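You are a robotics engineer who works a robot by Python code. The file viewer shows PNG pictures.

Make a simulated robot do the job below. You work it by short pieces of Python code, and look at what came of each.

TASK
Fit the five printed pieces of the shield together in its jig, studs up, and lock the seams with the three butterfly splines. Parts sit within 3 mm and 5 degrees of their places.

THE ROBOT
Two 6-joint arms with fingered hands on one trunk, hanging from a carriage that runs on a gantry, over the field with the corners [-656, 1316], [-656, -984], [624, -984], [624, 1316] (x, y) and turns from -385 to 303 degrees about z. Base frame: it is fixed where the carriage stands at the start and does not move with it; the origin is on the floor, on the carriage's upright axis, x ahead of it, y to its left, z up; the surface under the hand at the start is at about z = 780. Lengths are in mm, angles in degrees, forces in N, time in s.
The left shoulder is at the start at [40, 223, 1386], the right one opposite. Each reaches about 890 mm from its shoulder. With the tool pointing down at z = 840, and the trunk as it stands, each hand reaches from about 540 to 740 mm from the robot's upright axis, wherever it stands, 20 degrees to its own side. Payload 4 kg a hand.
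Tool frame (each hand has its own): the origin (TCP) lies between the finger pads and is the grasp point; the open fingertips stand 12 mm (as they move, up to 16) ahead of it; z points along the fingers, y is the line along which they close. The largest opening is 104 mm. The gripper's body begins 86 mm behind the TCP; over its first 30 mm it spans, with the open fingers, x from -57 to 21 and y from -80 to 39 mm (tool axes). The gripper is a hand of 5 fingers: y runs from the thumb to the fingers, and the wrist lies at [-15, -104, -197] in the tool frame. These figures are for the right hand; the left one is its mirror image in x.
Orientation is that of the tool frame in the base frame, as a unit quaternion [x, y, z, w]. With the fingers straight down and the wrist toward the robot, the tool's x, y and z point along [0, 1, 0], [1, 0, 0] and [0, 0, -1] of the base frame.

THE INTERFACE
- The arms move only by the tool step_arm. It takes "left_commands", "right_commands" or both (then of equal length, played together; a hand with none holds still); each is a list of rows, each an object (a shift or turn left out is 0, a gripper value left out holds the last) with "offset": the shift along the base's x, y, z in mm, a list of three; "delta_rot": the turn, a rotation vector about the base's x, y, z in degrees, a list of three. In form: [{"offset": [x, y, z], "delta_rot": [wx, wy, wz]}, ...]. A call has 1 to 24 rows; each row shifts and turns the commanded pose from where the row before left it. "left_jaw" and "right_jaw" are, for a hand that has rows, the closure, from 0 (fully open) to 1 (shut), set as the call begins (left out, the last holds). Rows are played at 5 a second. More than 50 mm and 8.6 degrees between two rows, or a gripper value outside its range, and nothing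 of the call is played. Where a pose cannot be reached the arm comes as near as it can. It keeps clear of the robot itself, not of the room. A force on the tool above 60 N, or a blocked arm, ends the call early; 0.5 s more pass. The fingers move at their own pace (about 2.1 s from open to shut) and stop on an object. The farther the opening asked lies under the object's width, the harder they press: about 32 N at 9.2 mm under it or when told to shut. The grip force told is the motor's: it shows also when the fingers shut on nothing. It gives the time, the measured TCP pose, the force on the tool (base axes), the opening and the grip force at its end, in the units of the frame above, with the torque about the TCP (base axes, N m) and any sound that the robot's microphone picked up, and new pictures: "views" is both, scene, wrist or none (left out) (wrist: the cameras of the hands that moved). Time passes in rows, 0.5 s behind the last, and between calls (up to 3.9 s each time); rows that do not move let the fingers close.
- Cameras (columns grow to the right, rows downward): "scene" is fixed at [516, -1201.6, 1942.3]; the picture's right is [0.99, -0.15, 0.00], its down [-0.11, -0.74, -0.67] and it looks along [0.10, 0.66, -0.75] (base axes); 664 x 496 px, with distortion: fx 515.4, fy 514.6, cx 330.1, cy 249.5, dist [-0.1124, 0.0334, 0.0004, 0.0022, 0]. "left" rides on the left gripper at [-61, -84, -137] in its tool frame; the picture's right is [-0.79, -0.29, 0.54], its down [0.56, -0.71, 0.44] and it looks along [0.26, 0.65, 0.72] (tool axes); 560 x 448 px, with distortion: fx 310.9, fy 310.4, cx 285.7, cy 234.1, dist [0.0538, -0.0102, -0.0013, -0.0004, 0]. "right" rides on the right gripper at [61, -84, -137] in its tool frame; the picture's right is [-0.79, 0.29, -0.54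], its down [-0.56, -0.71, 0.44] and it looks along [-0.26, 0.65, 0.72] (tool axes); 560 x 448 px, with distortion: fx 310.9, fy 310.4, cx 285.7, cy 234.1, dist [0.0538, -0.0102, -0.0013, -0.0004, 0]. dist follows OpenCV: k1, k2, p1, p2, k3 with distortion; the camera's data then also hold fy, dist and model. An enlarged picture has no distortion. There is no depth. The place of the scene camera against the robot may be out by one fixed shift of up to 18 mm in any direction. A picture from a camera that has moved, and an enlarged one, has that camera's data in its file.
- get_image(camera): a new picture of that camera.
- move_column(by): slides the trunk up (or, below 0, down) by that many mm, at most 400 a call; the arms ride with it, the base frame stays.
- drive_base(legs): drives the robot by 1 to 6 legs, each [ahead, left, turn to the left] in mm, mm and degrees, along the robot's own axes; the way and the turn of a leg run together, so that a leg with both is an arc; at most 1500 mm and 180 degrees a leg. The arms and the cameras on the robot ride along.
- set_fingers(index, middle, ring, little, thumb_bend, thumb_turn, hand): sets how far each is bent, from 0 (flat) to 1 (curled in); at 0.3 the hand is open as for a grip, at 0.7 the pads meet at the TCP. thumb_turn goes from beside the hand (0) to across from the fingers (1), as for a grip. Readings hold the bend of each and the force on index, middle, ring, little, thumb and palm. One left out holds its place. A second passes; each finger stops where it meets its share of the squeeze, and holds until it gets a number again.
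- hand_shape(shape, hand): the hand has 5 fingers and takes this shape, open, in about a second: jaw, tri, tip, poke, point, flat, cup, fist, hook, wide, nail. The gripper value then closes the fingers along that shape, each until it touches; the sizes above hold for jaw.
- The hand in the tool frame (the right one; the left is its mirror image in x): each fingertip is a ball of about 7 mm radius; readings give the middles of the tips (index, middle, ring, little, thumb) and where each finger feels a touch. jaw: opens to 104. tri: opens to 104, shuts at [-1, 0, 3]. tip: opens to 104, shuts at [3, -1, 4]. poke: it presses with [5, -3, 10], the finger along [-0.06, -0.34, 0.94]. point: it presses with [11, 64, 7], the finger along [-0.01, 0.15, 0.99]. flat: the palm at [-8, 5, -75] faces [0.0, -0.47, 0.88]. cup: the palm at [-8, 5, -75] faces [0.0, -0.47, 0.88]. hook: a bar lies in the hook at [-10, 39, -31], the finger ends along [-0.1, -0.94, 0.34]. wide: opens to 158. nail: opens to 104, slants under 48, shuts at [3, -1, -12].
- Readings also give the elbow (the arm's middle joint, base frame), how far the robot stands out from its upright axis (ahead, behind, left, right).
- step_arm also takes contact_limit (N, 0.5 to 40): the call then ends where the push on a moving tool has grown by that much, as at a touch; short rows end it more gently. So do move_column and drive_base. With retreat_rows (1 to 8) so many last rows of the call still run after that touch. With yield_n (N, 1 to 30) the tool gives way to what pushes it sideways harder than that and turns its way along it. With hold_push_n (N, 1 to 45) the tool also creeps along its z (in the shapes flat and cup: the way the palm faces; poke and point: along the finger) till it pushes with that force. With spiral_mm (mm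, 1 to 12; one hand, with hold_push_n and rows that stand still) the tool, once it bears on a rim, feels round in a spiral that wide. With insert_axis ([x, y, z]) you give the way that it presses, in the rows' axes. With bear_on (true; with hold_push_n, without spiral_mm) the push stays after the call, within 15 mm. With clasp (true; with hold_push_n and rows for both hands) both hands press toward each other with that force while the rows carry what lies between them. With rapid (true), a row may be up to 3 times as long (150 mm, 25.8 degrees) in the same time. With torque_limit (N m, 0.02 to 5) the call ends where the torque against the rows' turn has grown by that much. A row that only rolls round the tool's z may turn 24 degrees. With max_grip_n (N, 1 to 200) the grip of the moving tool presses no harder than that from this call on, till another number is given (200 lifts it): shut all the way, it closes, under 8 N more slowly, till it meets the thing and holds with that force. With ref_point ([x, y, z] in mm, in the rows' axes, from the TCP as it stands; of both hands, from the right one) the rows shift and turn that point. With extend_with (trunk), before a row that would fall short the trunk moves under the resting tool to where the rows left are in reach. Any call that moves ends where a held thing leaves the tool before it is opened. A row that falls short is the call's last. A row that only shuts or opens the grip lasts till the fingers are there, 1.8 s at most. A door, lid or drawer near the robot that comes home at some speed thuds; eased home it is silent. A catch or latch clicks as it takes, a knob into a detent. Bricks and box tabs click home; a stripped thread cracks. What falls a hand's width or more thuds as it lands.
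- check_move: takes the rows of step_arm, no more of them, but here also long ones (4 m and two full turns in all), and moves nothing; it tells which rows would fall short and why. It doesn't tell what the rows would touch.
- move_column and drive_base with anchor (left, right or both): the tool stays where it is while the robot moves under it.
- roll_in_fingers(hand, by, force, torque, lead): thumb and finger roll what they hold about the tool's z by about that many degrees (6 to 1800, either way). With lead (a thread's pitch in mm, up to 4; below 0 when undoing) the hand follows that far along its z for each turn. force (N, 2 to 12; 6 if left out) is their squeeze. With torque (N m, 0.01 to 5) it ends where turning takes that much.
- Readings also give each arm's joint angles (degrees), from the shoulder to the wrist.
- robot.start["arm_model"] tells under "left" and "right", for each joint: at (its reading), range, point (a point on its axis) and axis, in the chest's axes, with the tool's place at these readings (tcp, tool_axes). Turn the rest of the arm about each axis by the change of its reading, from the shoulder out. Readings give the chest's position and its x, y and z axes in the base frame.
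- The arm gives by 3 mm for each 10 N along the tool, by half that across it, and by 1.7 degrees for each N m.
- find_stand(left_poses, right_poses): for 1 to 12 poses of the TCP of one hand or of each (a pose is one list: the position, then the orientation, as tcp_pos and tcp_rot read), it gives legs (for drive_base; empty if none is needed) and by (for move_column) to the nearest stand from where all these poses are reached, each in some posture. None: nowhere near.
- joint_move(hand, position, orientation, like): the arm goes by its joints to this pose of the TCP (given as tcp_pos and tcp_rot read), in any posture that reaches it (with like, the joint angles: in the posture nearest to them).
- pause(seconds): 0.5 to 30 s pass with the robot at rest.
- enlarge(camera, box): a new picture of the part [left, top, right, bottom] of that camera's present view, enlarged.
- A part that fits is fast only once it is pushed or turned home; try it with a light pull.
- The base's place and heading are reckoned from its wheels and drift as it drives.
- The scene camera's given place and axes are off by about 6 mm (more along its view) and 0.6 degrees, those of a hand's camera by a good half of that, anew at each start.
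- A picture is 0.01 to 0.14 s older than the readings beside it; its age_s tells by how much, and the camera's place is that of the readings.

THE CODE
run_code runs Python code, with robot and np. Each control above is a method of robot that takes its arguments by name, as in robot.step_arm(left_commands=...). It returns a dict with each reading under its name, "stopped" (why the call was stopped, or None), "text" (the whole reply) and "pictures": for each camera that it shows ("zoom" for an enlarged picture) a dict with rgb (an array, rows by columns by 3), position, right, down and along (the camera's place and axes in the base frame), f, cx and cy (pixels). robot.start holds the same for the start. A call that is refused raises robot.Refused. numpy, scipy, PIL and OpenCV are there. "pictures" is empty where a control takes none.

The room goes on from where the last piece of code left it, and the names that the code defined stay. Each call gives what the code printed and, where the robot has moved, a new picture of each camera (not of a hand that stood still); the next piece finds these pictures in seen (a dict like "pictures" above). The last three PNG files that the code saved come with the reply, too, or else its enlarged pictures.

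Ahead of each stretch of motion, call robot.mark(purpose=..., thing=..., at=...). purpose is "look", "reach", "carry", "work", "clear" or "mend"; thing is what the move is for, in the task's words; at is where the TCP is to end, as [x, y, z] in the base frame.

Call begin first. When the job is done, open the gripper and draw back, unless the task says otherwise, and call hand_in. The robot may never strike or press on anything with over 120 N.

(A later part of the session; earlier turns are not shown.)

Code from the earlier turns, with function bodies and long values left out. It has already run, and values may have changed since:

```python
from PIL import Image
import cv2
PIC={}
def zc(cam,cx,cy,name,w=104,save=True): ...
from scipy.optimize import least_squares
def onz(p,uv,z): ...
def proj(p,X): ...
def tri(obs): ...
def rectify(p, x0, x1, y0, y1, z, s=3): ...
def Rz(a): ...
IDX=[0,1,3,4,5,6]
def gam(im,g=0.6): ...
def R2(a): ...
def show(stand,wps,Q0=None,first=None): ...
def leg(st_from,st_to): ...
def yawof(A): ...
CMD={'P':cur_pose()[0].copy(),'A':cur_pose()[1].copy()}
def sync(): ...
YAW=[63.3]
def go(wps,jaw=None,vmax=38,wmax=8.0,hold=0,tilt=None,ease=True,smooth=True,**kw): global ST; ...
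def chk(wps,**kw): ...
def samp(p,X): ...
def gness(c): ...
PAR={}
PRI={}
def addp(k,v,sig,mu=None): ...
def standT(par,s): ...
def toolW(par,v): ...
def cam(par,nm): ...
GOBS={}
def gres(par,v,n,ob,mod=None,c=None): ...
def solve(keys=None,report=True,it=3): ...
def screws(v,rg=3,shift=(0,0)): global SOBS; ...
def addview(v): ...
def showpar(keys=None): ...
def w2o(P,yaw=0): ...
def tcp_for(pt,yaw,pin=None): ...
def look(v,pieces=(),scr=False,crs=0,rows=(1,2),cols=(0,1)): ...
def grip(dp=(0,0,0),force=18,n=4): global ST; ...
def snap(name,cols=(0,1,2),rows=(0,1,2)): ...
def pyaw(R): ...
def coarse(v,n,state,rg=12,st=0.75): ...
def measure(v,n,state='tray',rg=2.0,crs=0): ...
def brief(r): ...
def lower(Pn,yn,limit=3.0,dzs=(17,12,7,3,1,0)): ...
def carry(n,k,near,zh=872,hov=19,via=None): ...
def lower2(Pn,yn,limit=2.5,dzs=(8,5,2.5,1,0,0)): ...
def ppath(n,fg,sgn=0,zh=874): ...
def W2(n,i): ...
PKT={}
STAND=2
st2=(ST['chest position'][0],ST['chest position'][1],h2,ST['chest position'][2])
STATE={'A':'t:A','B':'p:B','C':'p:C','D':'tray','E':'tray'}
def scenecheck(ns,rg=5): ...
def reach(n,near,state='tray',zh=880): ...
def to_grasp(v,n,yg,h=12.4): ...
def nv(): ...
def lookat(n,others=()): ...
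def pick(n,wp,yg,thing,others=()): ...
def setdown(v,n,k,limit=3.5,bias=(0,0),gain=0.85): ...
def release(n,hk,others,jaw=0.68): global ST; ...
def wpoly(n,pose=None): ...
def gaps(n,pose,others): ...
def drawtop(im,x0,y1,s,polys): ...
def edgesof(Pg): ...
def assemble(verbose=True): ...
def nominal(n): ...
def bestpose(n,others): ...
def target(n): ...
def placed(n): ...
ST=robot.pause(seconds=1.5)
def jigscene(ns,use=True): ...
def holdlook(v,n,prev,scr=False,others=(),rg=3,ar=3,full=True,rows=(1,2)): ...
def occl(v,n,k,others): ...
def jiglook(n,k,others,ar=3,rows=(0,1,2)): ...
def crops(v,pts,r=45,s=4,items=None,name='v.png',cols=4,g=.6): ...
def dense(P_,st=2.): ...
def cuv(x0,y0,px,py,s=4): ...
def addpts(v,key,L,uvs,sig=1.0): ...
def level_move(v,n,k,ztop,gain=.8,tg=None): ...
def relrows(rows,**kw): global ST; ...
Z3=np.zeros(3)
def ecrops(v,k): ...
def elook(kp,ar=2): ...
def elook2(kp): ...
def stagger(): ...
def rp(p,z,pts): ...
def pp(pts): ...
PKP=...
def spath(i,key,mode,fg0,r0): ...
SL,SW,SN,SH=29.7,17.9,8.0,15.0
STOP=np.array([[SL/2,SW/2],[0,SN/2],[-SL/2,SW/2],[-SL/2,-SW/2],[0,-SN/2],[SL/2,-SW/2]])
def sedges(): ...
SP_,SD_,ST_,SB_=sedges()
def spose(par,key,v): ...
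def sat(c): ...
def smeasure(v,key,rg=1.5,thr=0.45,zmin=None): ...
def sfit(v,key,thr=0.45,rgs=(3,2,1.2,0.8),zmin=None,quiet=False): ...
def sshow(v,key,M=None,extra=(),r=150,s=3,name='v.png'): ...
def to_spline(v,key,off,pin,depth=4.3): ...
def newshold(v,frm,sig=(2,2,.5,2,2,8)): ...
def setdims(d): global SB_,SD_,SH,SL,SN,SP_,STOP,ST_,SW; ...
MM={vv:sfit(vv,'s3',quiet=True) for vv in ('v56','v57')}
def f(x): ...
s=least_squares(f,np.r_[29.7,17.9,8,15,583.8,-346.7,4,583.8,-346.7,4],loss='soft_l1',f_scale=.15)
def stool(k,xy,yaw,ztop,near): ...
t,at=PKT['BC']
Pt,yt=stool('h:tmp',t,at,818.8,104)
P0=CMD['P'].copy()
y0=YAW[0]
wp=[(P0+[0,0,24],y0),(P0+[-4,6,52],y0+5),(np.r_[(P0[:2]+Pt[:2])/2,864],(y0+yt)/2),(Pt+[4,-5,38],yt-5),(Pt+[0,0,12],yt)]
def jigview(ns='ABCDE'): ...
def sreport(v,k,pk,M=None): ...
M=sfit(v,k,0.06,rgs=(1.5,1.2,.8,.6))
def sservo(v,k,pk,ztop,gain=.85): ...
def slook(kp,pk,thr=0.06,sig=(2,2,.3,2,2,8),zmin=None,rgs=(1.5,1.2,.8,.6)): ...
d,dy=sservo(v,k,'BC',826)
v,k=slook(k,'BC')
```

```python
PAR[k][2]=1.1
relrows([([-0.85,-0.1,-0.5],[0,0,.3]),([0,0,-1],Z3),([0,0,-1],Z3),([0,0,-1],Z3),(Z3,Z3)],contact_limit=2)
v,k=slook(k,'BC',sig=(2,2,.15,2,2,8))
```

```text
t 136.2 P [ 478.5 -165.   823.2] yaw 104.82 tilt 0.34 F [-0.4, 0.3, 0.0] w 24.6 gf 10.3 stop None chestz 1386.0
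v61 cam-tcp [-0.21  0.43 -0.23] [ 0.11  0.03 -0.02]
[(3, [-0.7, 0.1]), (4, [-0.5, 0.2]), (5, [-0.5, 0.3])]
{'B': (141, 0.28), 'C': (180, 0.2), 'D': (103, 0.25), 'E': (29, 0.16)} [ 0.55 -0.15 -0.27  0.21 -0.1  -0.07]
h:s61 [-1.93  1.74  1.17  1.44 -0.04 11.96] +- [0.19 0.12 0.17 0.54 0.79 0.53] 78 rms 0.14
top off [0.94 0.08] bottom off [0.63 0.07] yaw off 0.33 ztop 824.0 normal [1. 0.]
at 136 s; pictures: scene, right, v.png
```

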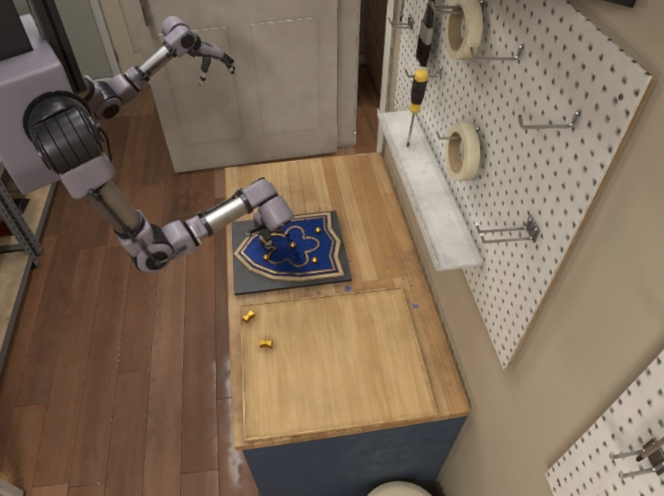

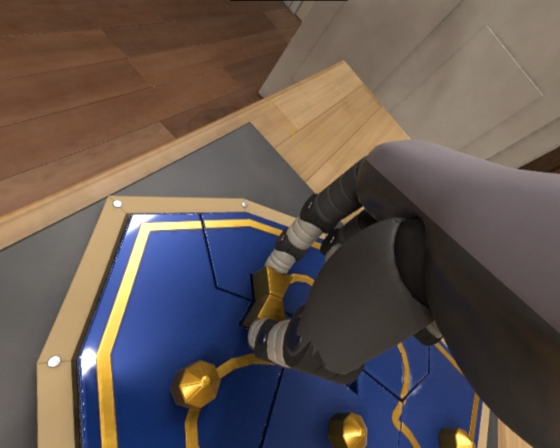

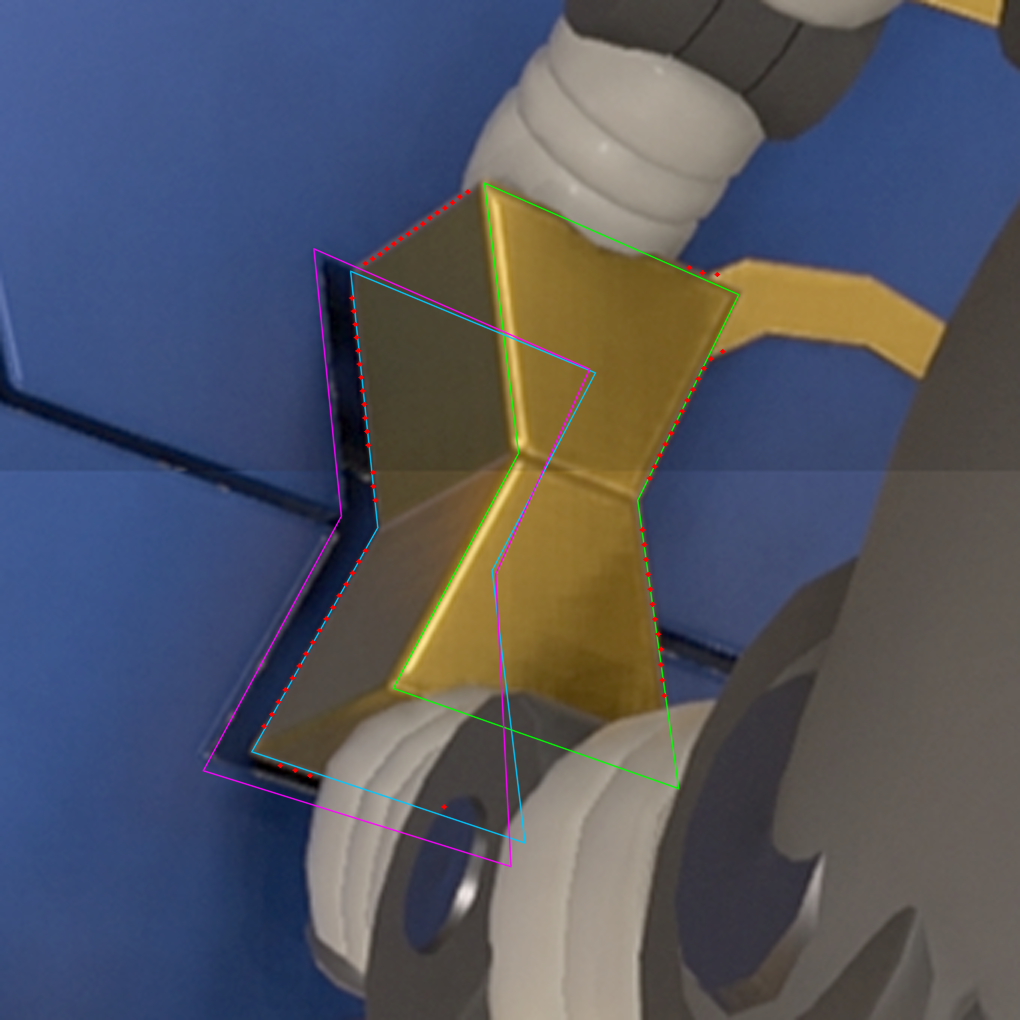

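```python
relrows([([-0.55,-0.15,-0.5],Z3)]+[([0,0,-1],Z3)]*9,contact_limit=4)
print(ST['right_finger forces'],ST.get('right_touch'))
v,k=slook(k,'BC',sig=(2,2,1,2,2,8),zmin=807.3)
```

```text
t 138.8 P [ 476.9 -164.7  816.7] yaw 104.82 tilt 0.34 F [1.2, 0.0, 0.7] w 25.5 gf 9.9 stop stopped in row 10 (right hand): the force on the tool changed by as much as was asked; the commanded pose now lies on the row's line, as far along as the tool got chestz 1386.0
[11.3, 0.0, 0.0, 0.0, 10.4, 0.1] [[6.2, 13.4, 4.9], None, None, None, [2.1, -16.7, 2.9]]
v62 cam-tcp [ 1.67  0.5  -0.17] [ 0.03  0.03 -0.08]
[(3, [-0.5, 0.2]), (4, [-0.3, 0.5]), (5, [-0.4, 0.6])]
{'B': (143, 0.38), 'C': (172, 0.29), 'D': (57, 0.2), 'E': (29, 0.1)} [ 0.3  -0.27 -0.25  0.28 -0.14 -0.07]
h:s62 [-3.6   3.37  5.73  0.12  2.63  7.48] +- [0.41 0.56 1.07 1.08 2.1  1.61] 51 rms 0.28
top off [-1.17 -1.75] bottom off [-0.85 -2.46] yaw off -4.19 ztop 822.1 normal [-1.   2.2]
at 139 s; pictures: scene, right, v.png
```

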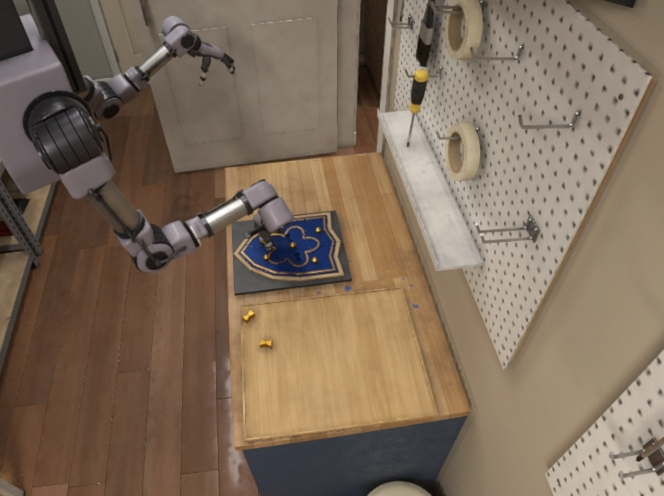

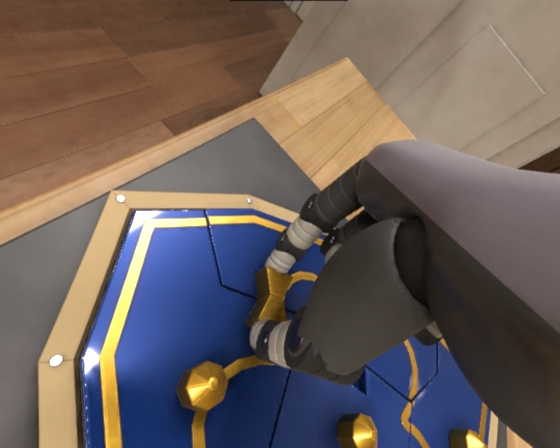

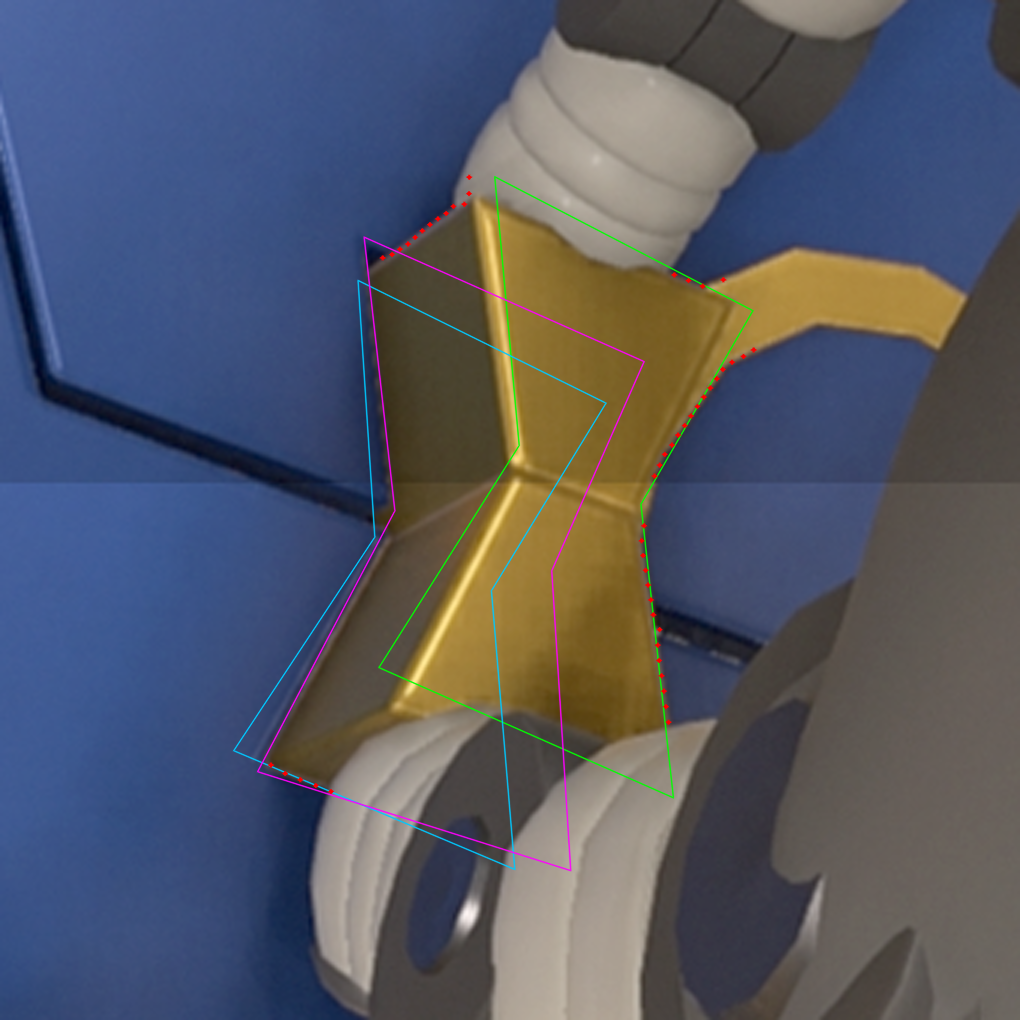

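```python
c=cam(PAR,v);t,R=spose(PAR,k,v);u=proj(c,t-[0,0,7])[0];x0,y0=int(u[0])-170,int(u[1])-170
UV=np.array([cuv(x0,y0,*p,3) for p in [(474,195),(510,466),(390,712),(642,512),(737,297)]])
xy,at=PKT['BC']
for z in (817.5,818.5,819.5,820.5):
    X=onz(c,UV,z)[:,:2];Lp=STOP[[0,1,2,4,5]]
    s=least_squares(lambda x:(Lp@R2(x[2]).T+x[:2]-X).ravel(),np.r_[xy,at]);print(z,s.x-np.r_[xy,at],np.sqrt((s.fun**2).mean()).round(2))
# heights of table and pocket floor
def tri2(obs): return tri([(cam(PAR,n),uv) for n,uv in obs])
def blob(nm,X,r=14):
    c=cam(PAR,nm);t_=np.arange(-r,r,.2);gx_,gy_=np.meshgrid(t_,t_);Q=np.stack([X[0]+gx_,X[1]+gy_,np.full(gx_.shape,X[2])],-1)
    m=gness(samp(c,Q))<0.03;n_,lab=cv2.connectedComponents(m.astype(np.uint8));m=lab==lab[len(t_)//2,len(t_)//2]
    return proj(c,Q[m].mean(0))[0]
X0=onz(cam(PAR,'sA'),(521,55),781)[0]
print('table',tri2([(nm,blob(nm,X0)) for nm in ('sA','v0','v1','v56','v57')]))
im,_=rectify(cam(PAR,'v55'),548,582,-246,-206,806.8,20);im2,_=rectify(cam(PAR,'v56'),548,582,-246,-206,806.8,20)
Image.fromarray(np.hstack([gam(im,.45),gam(im2,.45)])).save('v.png');print(cam(PAR,'v55')['position'],cam(PAR,'v56')['position'])
```

```text
817.5 [0.35 0.66 1.45] 0.3
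818.5 [ 0.1  -0.06  1.45] 0.24
819.5 [-0.15 -0.78  1.45] 0.19
820.5 [-0.4  -1.5   1.45] 0.16
table (array([ 690.92, -342.67,  781.97]), [0.11, 0.16, 0.08, 0.14, 0.13])
[ 517.63 -283.4   981.55] [ 510.05 -277.86  964.7 ]
at 139 s; pictures: v.png
```

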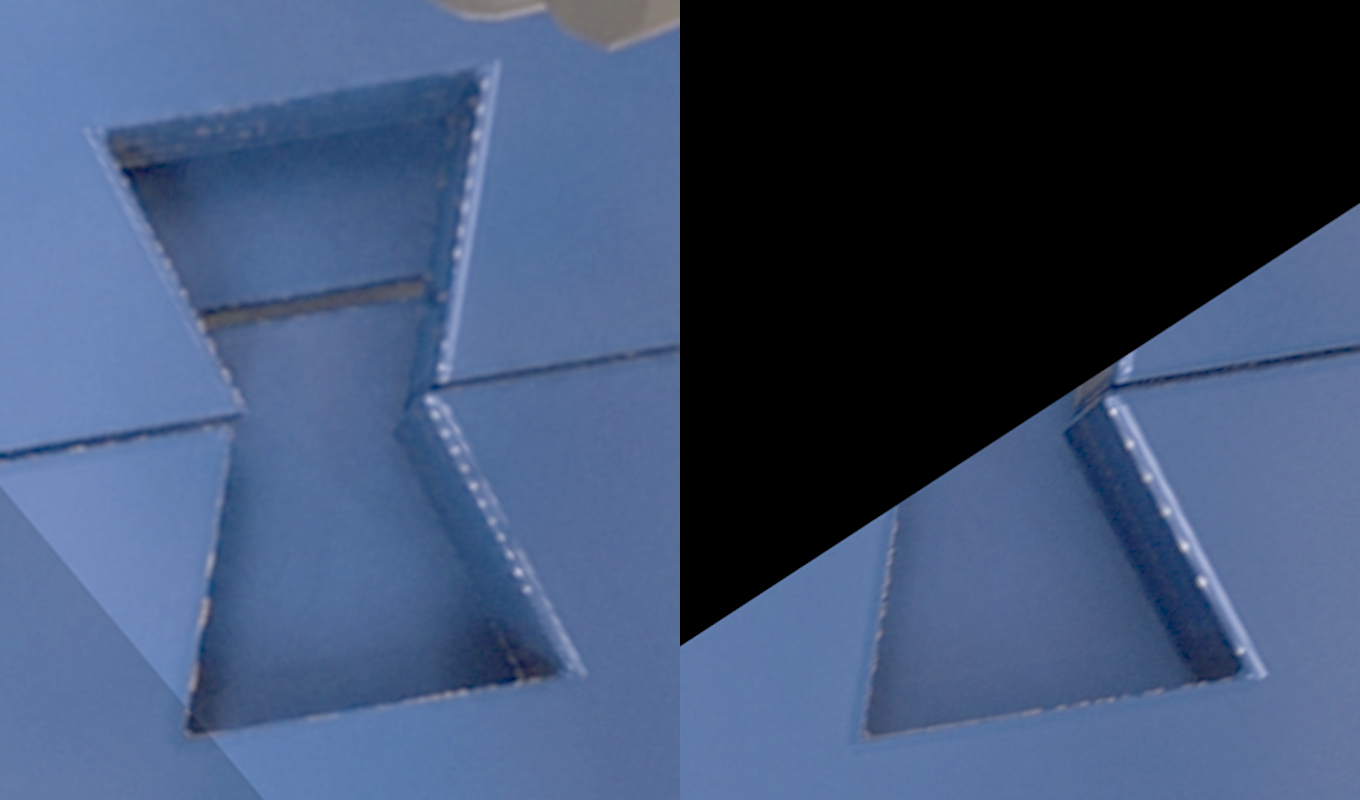

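```python
robot.mark(purpose='clear',thing='butterfly spline in the tip seam',at=[float(a) for a in CMD['P']+[0,0,50]])
relrows([([0,0,0.3],Z3),(Z3,Z3),(Z3,Z3),([0,0,3],Z3),([0,0,10],Z3),([0,0,16],Z3),([0,0,14],Z3),([0,0,7],Z3)],right_jaw=0.58)
v=jigview()
xy,at=PKT['BC'];addp('sBC',np.r_[xy,818,0,0,at],[1,1,1,1,1,3])
zc('scene',*proj(cam(PAR,'scene0'),PAR['sBC'][:3])[0],'sQ',w=104,save=False)
ims=[rectify(cam(PAR,nm),xy[0]-25,xy[0]+25,xy[1]-25,xy[1]+25,817.5,14)[0] for nm in (v,'sQ')]
Image.fromarray(np.hstack([drawtop(im,xy[0]-25,xy[1]+25,14,[(STOP@R2(at).T+xy,(0,255,0))]) for im in ims])).save('v.png');print(cam(PAR,v)['position'])
```

```text
t 141.8 P [ 478.  -164.6  867.5] yaw 104.82 tilt 0.46 F [-0.7, -0.2, 0.4] w 44.0 gf 0.1 stop None chestz 1386.0
v63 cam-tcp [-0.83  0.92 -0.94] [-0.04 -0.03 -0.01]
[(0, [0.7, 0.6]), (2, [0.5, 0.4]), (3, [0.5, 0.4]), (4, [0.6, 0.4]), (5, [0.7, 0.4])]
{'B': (200, 0.27), 'C': (192, 0.21), 'D': (140, 0.13), 'E': (29, 0.09)} [-0.91 -0.13 -0.64  0.09 -0.11 -0.14]
[ 438.49 -260.8  1003.17]
at 142 s; pictures: scene, right, v.png
```

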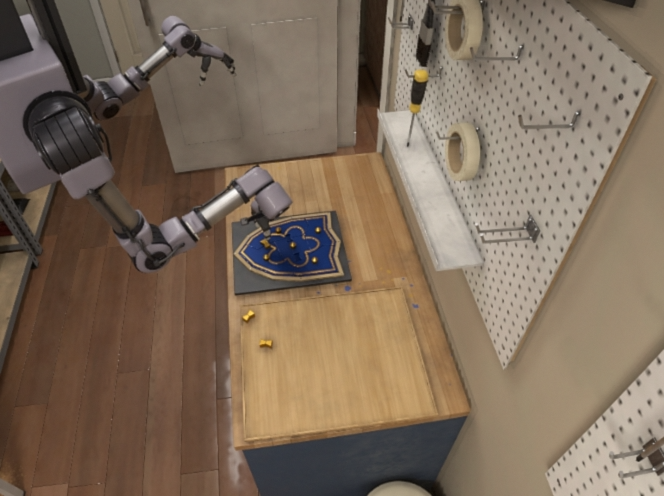

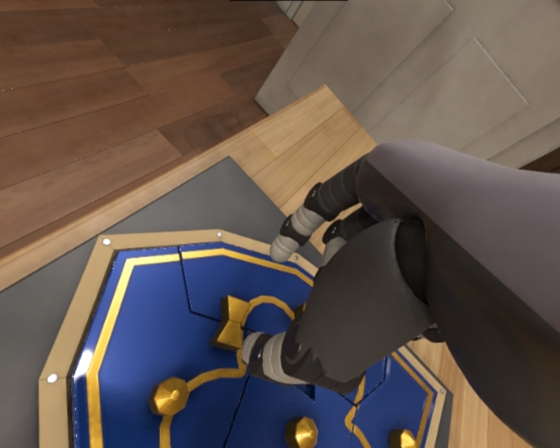

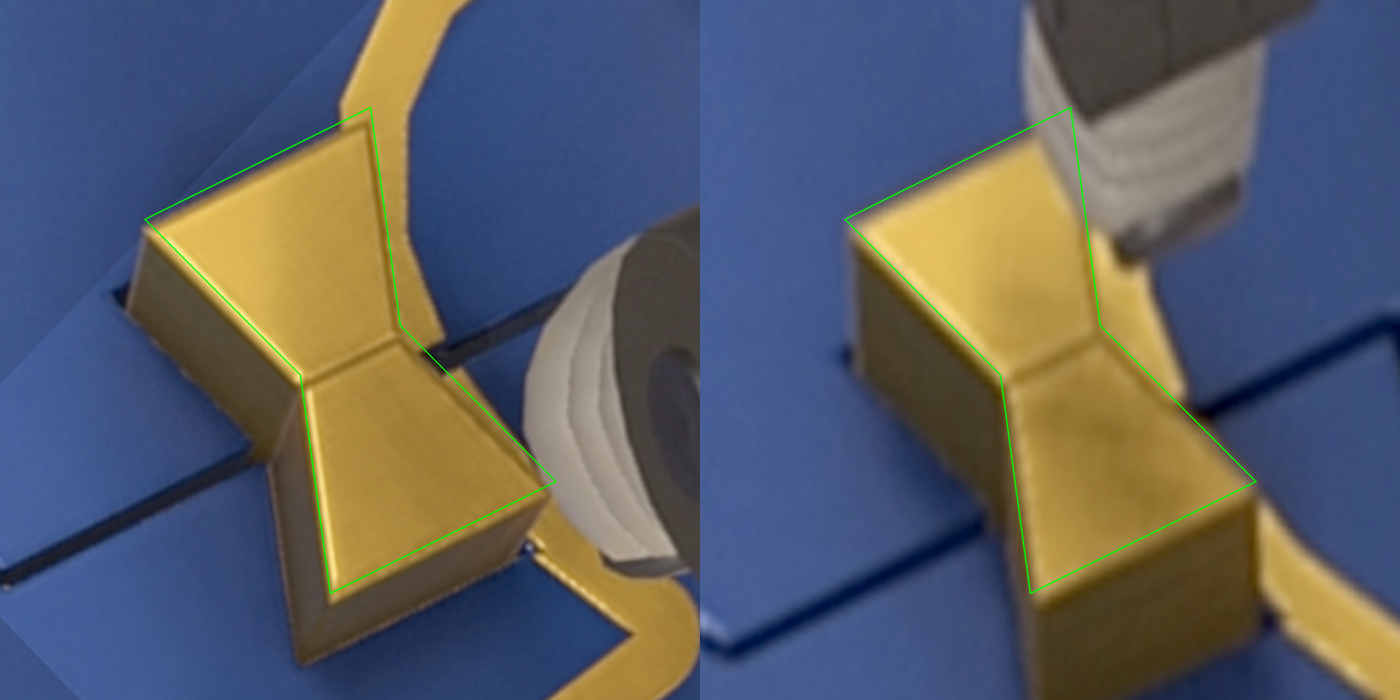

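```python
PAR['sBC'][:3]=[477.0,-167.3,817.0]
robot.mark(purpose='reach',thing='butterfly spline in the tray corner',at=[414,-408,806])
L=leg(st2,(0,-20,st2[2]));L[2]=0.;print(L)
ST=robot.drive_base(legs=[L],anchor='right');STAND=3;brief(ST)
h3=np.degrees(np.arctan2(ST['chest axes'][0][1],ST['chest axes'][0][0]));st3=(ST['chest position'][0],ST['chest position'][1],h3,ST['chest position'][2]);print(st3,ST['right_joint angles'])
addp('st3',PAR['st2'],[3,3,.3]);sync();YAW[0]=yawof(CMD['A'])
v=nv();snap(v,(0,1),(0,1,2));addview(v);print(screws(v,6));solve(['st3'],False)
for m in 'BCD': measure(v,m,STATE[m],crs=2)
screws(v,2);solve(['st3','v:'+v],False);showpar(['st3','v:'+v])
zc('scene',262,325,'sP1',save=False)
for i in (1,2): PRI['s%d'%i][0][2]=806.4;sfit('sP1','s%d'%i)
PINW=np.array([3.2,-1.0,3.6]);WOFF=90-19
e=PAR['s1'];yg=e[5]+WOFF-180;H,yo=w2o(tcp_for(e[:3]+[0,0,24],yg,PINW),yg);P0=CMD['P'].copy();y0=YAW[0]
wp=[(np.r_[(P0[:2]+H[:2])/2+[15,0],872],(y0+yo)/2),(H+[3,8,18],yo+5),(H,yo)]
t,at=PKT['BE'];yt=at+WOFF-180;Pt=tcp_for(np.r_[t,813],yt,PINW)
full=wp+[(H-[0,0,28],yo),(H+[0,0,30],yo),(Pt+[0,0,45],yt),(Pt,yt)]
chk(full);show(st3,full,np.array(ST['right_joint angles'])[IDX],(P0,y0))
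Image.fromarray(PIC['sP1']['rgb']).save('v.png')
```

```text
[59.867604737862514, 175.71143930590023, 0.0]
t 146.3 P [ 475.6 -166.4  867.1] yaw 104.70 tilt 0.46 F [-0.2, 0.0, 0.3] w 44.0 gf 0.1 stop None chestz 1385.8
(0.6, -20.3, np.float64(25.875730975675026), 1385.8) [-6.1, 34.1, 0.0, 103.2, 69.0, -82.6, -72.4]
v64 cam-tcp [ 0.93  0.72 -0.45] [-0.02  0.04  0.03]
[(0, [-0.7, 0.5]), (2, [-0.8, 0.3]), (3, [-0.8, 0.4]), (4, [-0.7, 0.5]), (5, [-0.7, 0.5])]
st3 [0.69 0.12 0.03] +- [0.66 0.61 0.1 ]
v:v64 [ 0.03 -0.01 -0.05 -0.01  0.   -0.09] +- [0.59 0.59 0.08 0.05 0.03 0.1 ]
s1 [ 413.84 -407.04  806.4    -0.     -0.     42.15] +- [0.04 0.06 0.05 0.01 0.01 0.28] 121 rms 0.19
s2 [ 453.15 -496.8   806.4     0.     -0.    -14.65] +- [0.04 0.05 0.05 0.01 0.01 0.21] 125 rms 0.14
34 rows
every row is in reach
[ 458. -288.  872.] 19 Q [-43.  46. 115.   7. -35.  45.] e 0.0 sv 55 dq 11 mg 23 [-103. -469. -196.]
[ 414. -401.  852.] -62 Q [-39.  35. 111.  -8. -80. 111.] e 0.0 sv 55 dq 8 mg 21 [-113. -422. -237.]
[ 411. -409.  834.] -67 Q [-37.  33. 107.  -8. -80. 113.] e 0.0 sv 79 dq 4 mg 29 [-108. -411. -249.]
[ 411. -409.  806.] -67 Q [-34.  29. 101. -12. -76. 111.] e 0.0 sv 91 dq 6 mg 32 [-102. -390. -267.]
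[ 411. -409.  864.] -67 Q [-40.  39. 114.  -4. -84. 117.] e 0.0 sv 63 dq 6 mg 26 [-111. -438. -225.]
[ 547. -151.  862.] -8 Q [ -7.   5. 101. -17. -64.  40.] e 0.0 sv 69 dq 8 mg 28 [  30. -255. -344.]
[ 547. -151.  817.] -8 Q [ -6.   5.  92. -19. -56.  43.] e 0.0 sv 87 dq 9 mg 28 [  32. -252. -344.]
at 146 s; pictures: scene, left, v.png
```

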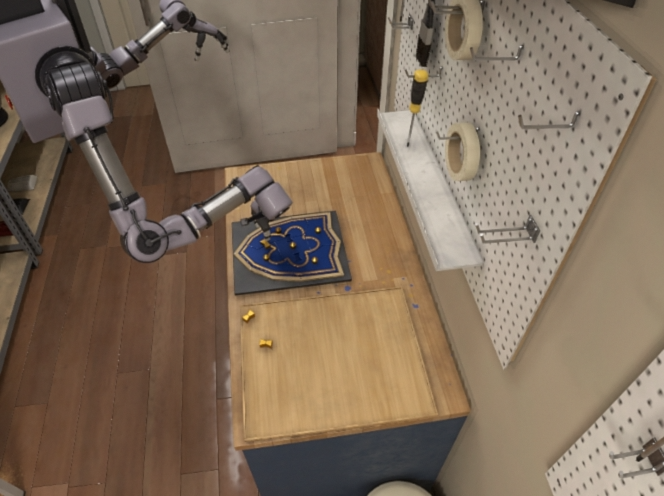

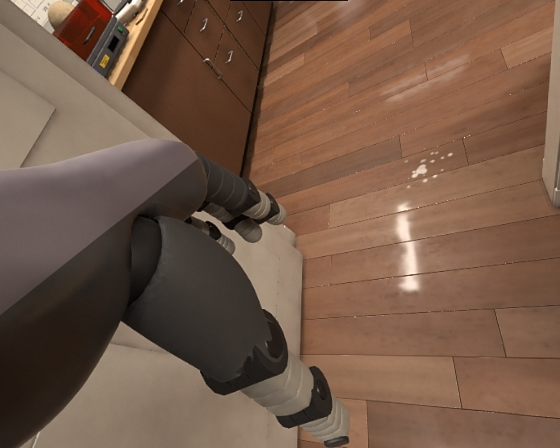

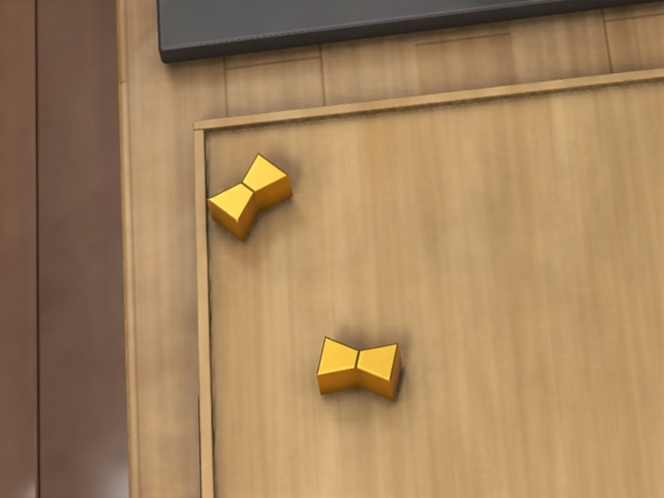

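```python
def spline_pick(key,wp,thing):
    robot.mark(purpose='reach',thing=thing,at=[float(a) for a in wp[-1][0]-[0,0,28]])
    go(wp,jaw=0.75,wmax=8.5,hold=1)
    v=nv();look(v);print(PAR[key]);mu=PAR[key].copy();M=sfit(v,key);print('hand view - scene',PAR[key]-mu)
    im0=sshow(v,key,M,name=None,s=2)
    return v,im0
v,im0=spline_pick('s1',wp,'butterfly spline in the tray corner')
Pn,yn=to_spline(v,'s1',WOFF,PINW,3.9)
Image.fromarray(im0).save('v.png')
```

```text
t 151.3 P [ 411.3 -408.2  835.7] yaw -67.04 tilt 0.26 F [-0.4, 0.3, -0.5] w 28.7 gf 0.0 stop None chestz 1385.8
v65 cam-tcp [ 0.15  1.03 -2.43] [ 0.02 -0.08 -0.1 ]
[ 413.84 -407.04  806.4    -0.     -0.     42.15]
s1 [ 413.84 -408.16  806.4     0.     -0.     42.3 ] +- [0.04 0.06 0.05 0.01 0.01 0.23] 86 rms 0.11
hand view - scene [-0.   -1.12 -0.    0.    0.    0.15]
to go [ -0.8   -2.7  -28.39] dyaw 0.36
at 151 s; pictures: scene, right, v.png
```

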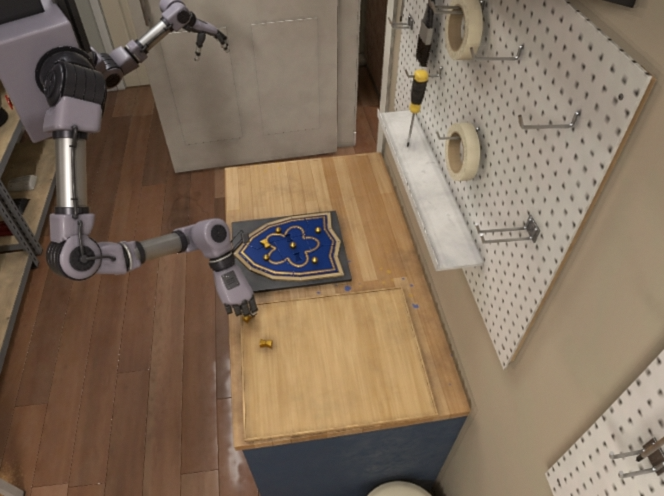

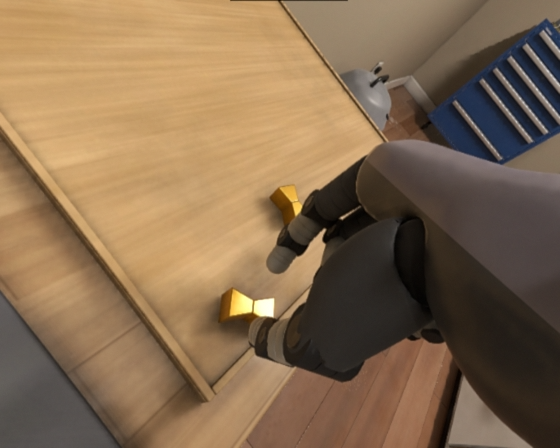

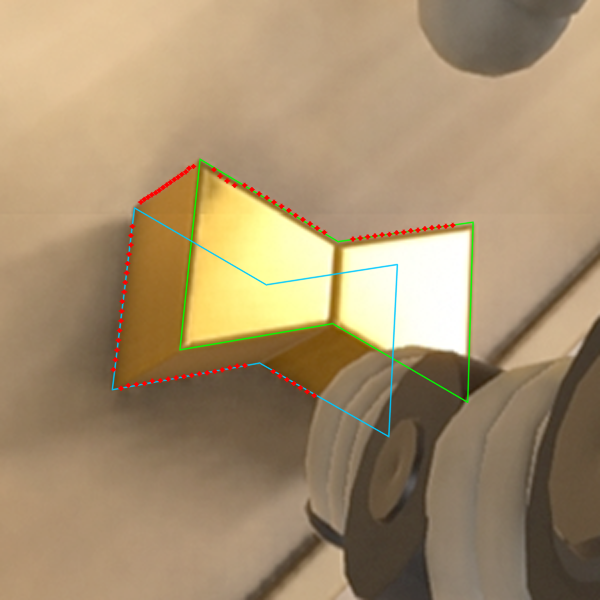

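```python
def spline_grip(v,key,depth=4.1):
    Pn,yn=to_spline(v,key,WOFF,PINW,depth);Pn[:2]=CMD['P'][:2]+.75*(Pn-CMD['P'])[:2]
    lower(Pn,yn,dzs=(23,17,12,7,3,1,0))
    v=nv();look(v);mu=PAR[key].copy();M=sfit(v,key);im1=sshow(v,key,M,name=None,s=2);print('change',PAR[key]-mu)
    Pn,yn=to_spline(v,key,WOFF,PINW,depth);d=Pn-CMD['P'];assert np.abs(d).max()<2.5
    grip(0.7*d,force=10)
    v=nv();look(v);k=newshold(v,key,(2,2,.3,2,2,8));print(PAR[k]);M=sfit(v,k);im2=sshow(v,k,M,name=None,s=2)
    Image.fromarray(np.hstack([im1,im2])).save('v.png')
    return v,k
v,k=spline_grip(v,'s1')
```

```text
to go [ -0.8   -2.7  -28.59] dyaw 0.36
t 153.0 P [ 411.8 -410.4  805.4] yaw -66.46 tilt 0.32 F [-0.1, 0.4, 0.6] w 28.7 gf 0.0 stop None chestz 1385.8
v66 cam-tcp [-1.21  0.22  0.45] [-0.14 -0.13 -0.19]
s1 [ 413.58 -408.    806.39   -0.     -0.     42.6 ] +- [0.04 0.06 0.05 0.01 0.01 0.22] 114 rms 0.35
change [-0.26  0.16 -0.01 -0.   -0.    0.3 ]
to go [-0.87  0.06  0.26] dyaw 0.12
t 155.2 P [ 409.8 -409.8  805.6] yaw -66.46 tilt 0.32 F [0.7, 0.7, -0.8] w 7.8 gf 9.8 stop None chestz 1385.8
[7.7, 0.1, 0.0, 0.0, 7.9, 0.1] [5.4, 8.8, 4.0] [-0.5, -9.3, 1.8]
v67 cam-tcp [ 0.41 -0.97  0.23] [-0.12 -0.09 -0.12]
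[ -0.92   3.52   0.65   0.     0.   109.09]
h:s67 [  0.38   2.42   0.84  -0.42   2.31 112.87] +- [0.26 0.15 0.37 0.8  0.77 0.52] 73 rms 0.25
at 155 s; pictures: scene, right, v.png
```

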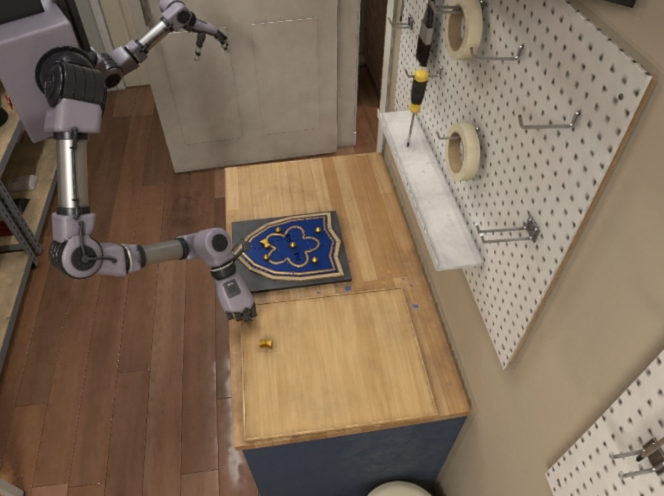

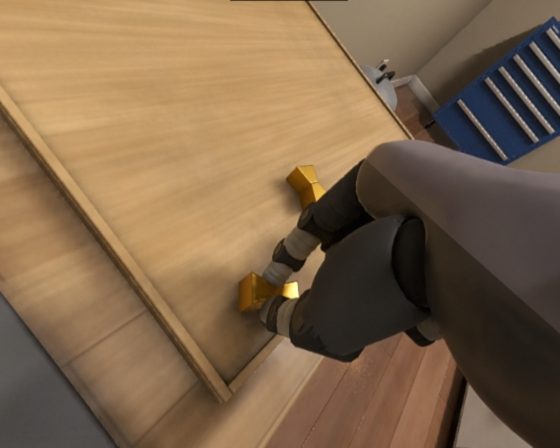

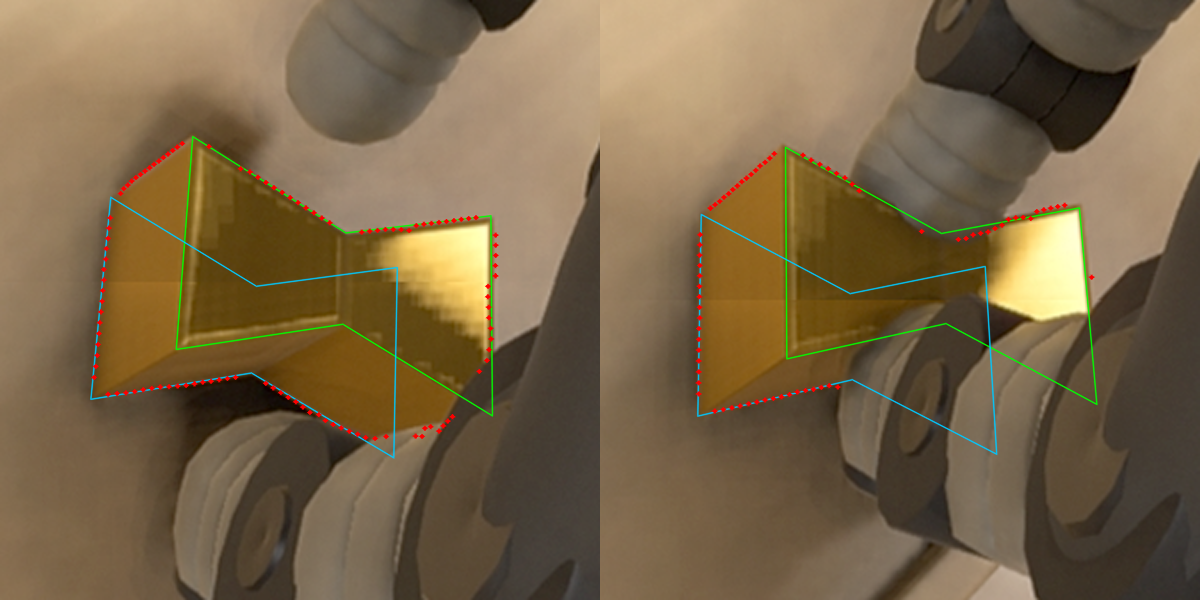

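```python
def spline_carry(k,pk,thing):
    t,at=PKT[pk];PAR['h:tmp']=PAR[k]+[0,.6,0,0,0,-3];Pt,yt=stool('h:tmp',t,at,817,-10);PAR.pop('h:tmp');print(Pt,yt)
    P0=CMD['P'].copy();y0=YAW[0];u=(Pt-P0)*[1,1,0];u/=np.linalg.norm(u)
    wp=[(P0+[0,0,20],y0),(P0+8*u+[0,0,44],y0+3),(np.r_[(P0[:2]+Pt[:2])/2,864],(y0+yt)/2),(Pt-6*u+[0,0,40],yt-3),(Pt+[0,0,13],yt)]
    robot.mark(purpose='carry',thing=thing,at=[float(a) for a in Pt])
    go(wp,hold=3)
    PAR[k+'e']=PAR[k]+[0,.6,0,0,0,-3];r=slook(k+'e',pk,sig=(2,2,.2,2,2,8),rgs=(2,1.5,1,.6));PAR.pop(k+'e');return r
v,k=spline_carry(k,'BE','butterfly spline into the side seam of the centre piece')
```

```text
[ 545.5  -151.21  816.16] -9.265526249400843
t 158.2 P [ 545.9 -150.7  828.5] yaw -9.17 tilt 0.16 F [0.2, 0.5, 0.4] w 7.1 gf 10.0 stop None chestz 1385.8
v68 cam-tcp [0.44 0.33 0.5 ] [-0.11 -0.07  0.08]
[(0, [-1.5, -0.7]), (1, [-0.8, -0.8]), (7, [-1.0, 0.7]), (10, [-1.9, 0.2]), (11, [-1.5, -0.3])]
{'A': (78, 0.11), 'B': (306, 0.27), 'C': (118, 0.16), 'D': (226, 0.24), 'E': (32, 0.22)} [ 0.32  0.67  0.31 -0.09 -0.14 -0.14]
h:s68 [  0.04   3.04   1.18  -1.24   2.92 110.59] +- [0.27 0.15 0.41 0.79 0.8  0.51] 60 rms 0.19
top off [0.61 1.44] bottom off [-0.35  1.16] yaw off 0.72 ztop 830.2 normal [3.1 0.9]
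at 158 s; pictures: scene, right, v.png
```

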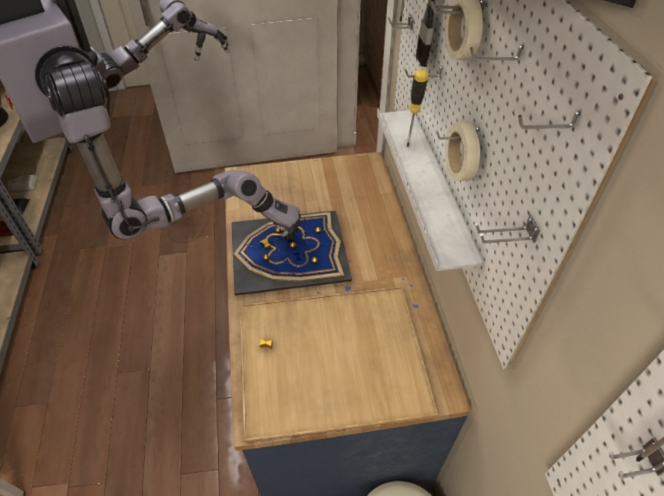

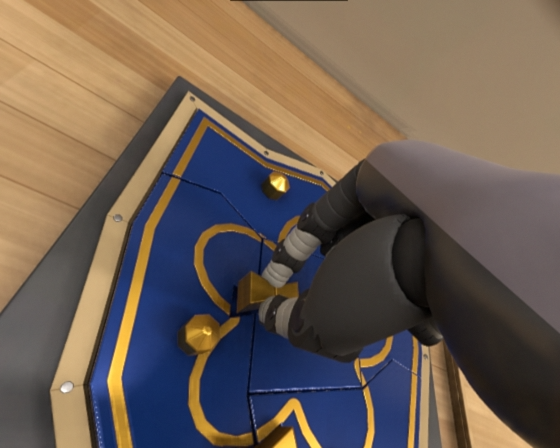

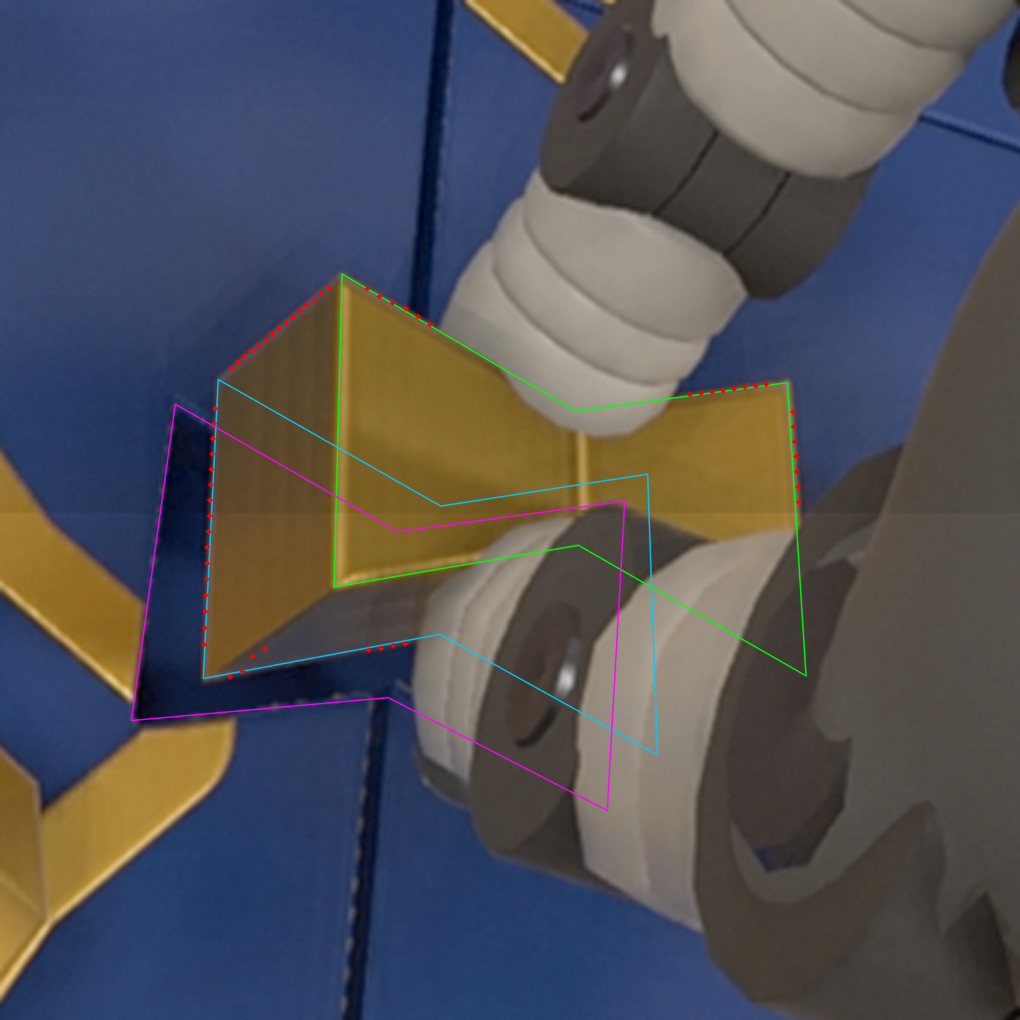

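```python
PKP['BE'][1]+=[0.1,0.55];X=PKP['BE'];d_=X[[0,1]].mean(0)-X[[3,4]].mean(0);PKT['BE']=(X.mean(0),np.degrees(np.arctan2(d_[1],d_[0]))%180);print(PKT['BE'])
def sservo(v,k,pk,ztop,gain=.8):
    t,R=spose(PAR,k,v);b=t-13*R[:,2];xy,at=PKT[pk];dy=-((pyaw(R)-at+90)%180-90);P,A=toolW(PAR,v)
    d=np.r_[gain*(xy-b[:2]),ztop-t[2]]+(Rz(dy)@(P-t)-(P-t))
    return standT(PAR,STAND)[0].T@d,dy
d,dy=sservo(v,k,'BE',824.2);print(d,dy)
relrows([(d*[.6,.6,.35],[0,0,dy*.6]),(d*[.4,.4,.4],[0,0,dy*.4]),(d*[0,0,.25],Z3),(Z3,Z3)],contact_limit=2)
PAR[k][2]=0.8
v,k=slook(k,'BE',sig=(2,2,.15,2,2,8))
```

```text
(array([ 546.95, -148.1 ]), np.float64(100.45690287825705))
[ 0.03 -0.91 -6.03] -0.8933330177446805
t 159.1 P [ 546.1 -152.6  823. ] yaw -10.14 tilt 0.16 F [-0.3, -0.5, 0.8] w 7.1 gf 9.6 stop None chestz 1385.8
v69 cam-tcp [0.53 0.84 0.98] [-0.1  -0.05  0.19]
[(0, [-0.2, -0.5]), (1, [0.2, -0.4]), (7, [0.0, 0.2]), (10, [-0.1, -0.1]), (11, [0.0, -0.2])]
{'A': (65, 0.12), 'B': (306, 0.3), 'C': (126, 0.16), 'D': (236, 0.25), 'E': (31, 0.21)} [-0.57  0.14  0.18  0.1   0.01 -0.02]
h:s69 [  0.2    2.98   0.98  -1.31   3.24 110.56] +- [0.19 0.14 0.27 0.8  0.82 0.52] 58 rms 0.14
top off [ 0.13 -0.93] bottom off [-0.94 -1.2 ] yaw off 0.08 ztop 824.6 normal [3.4 0.8]
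at 159 s; pictures: scene, right, v.png
```

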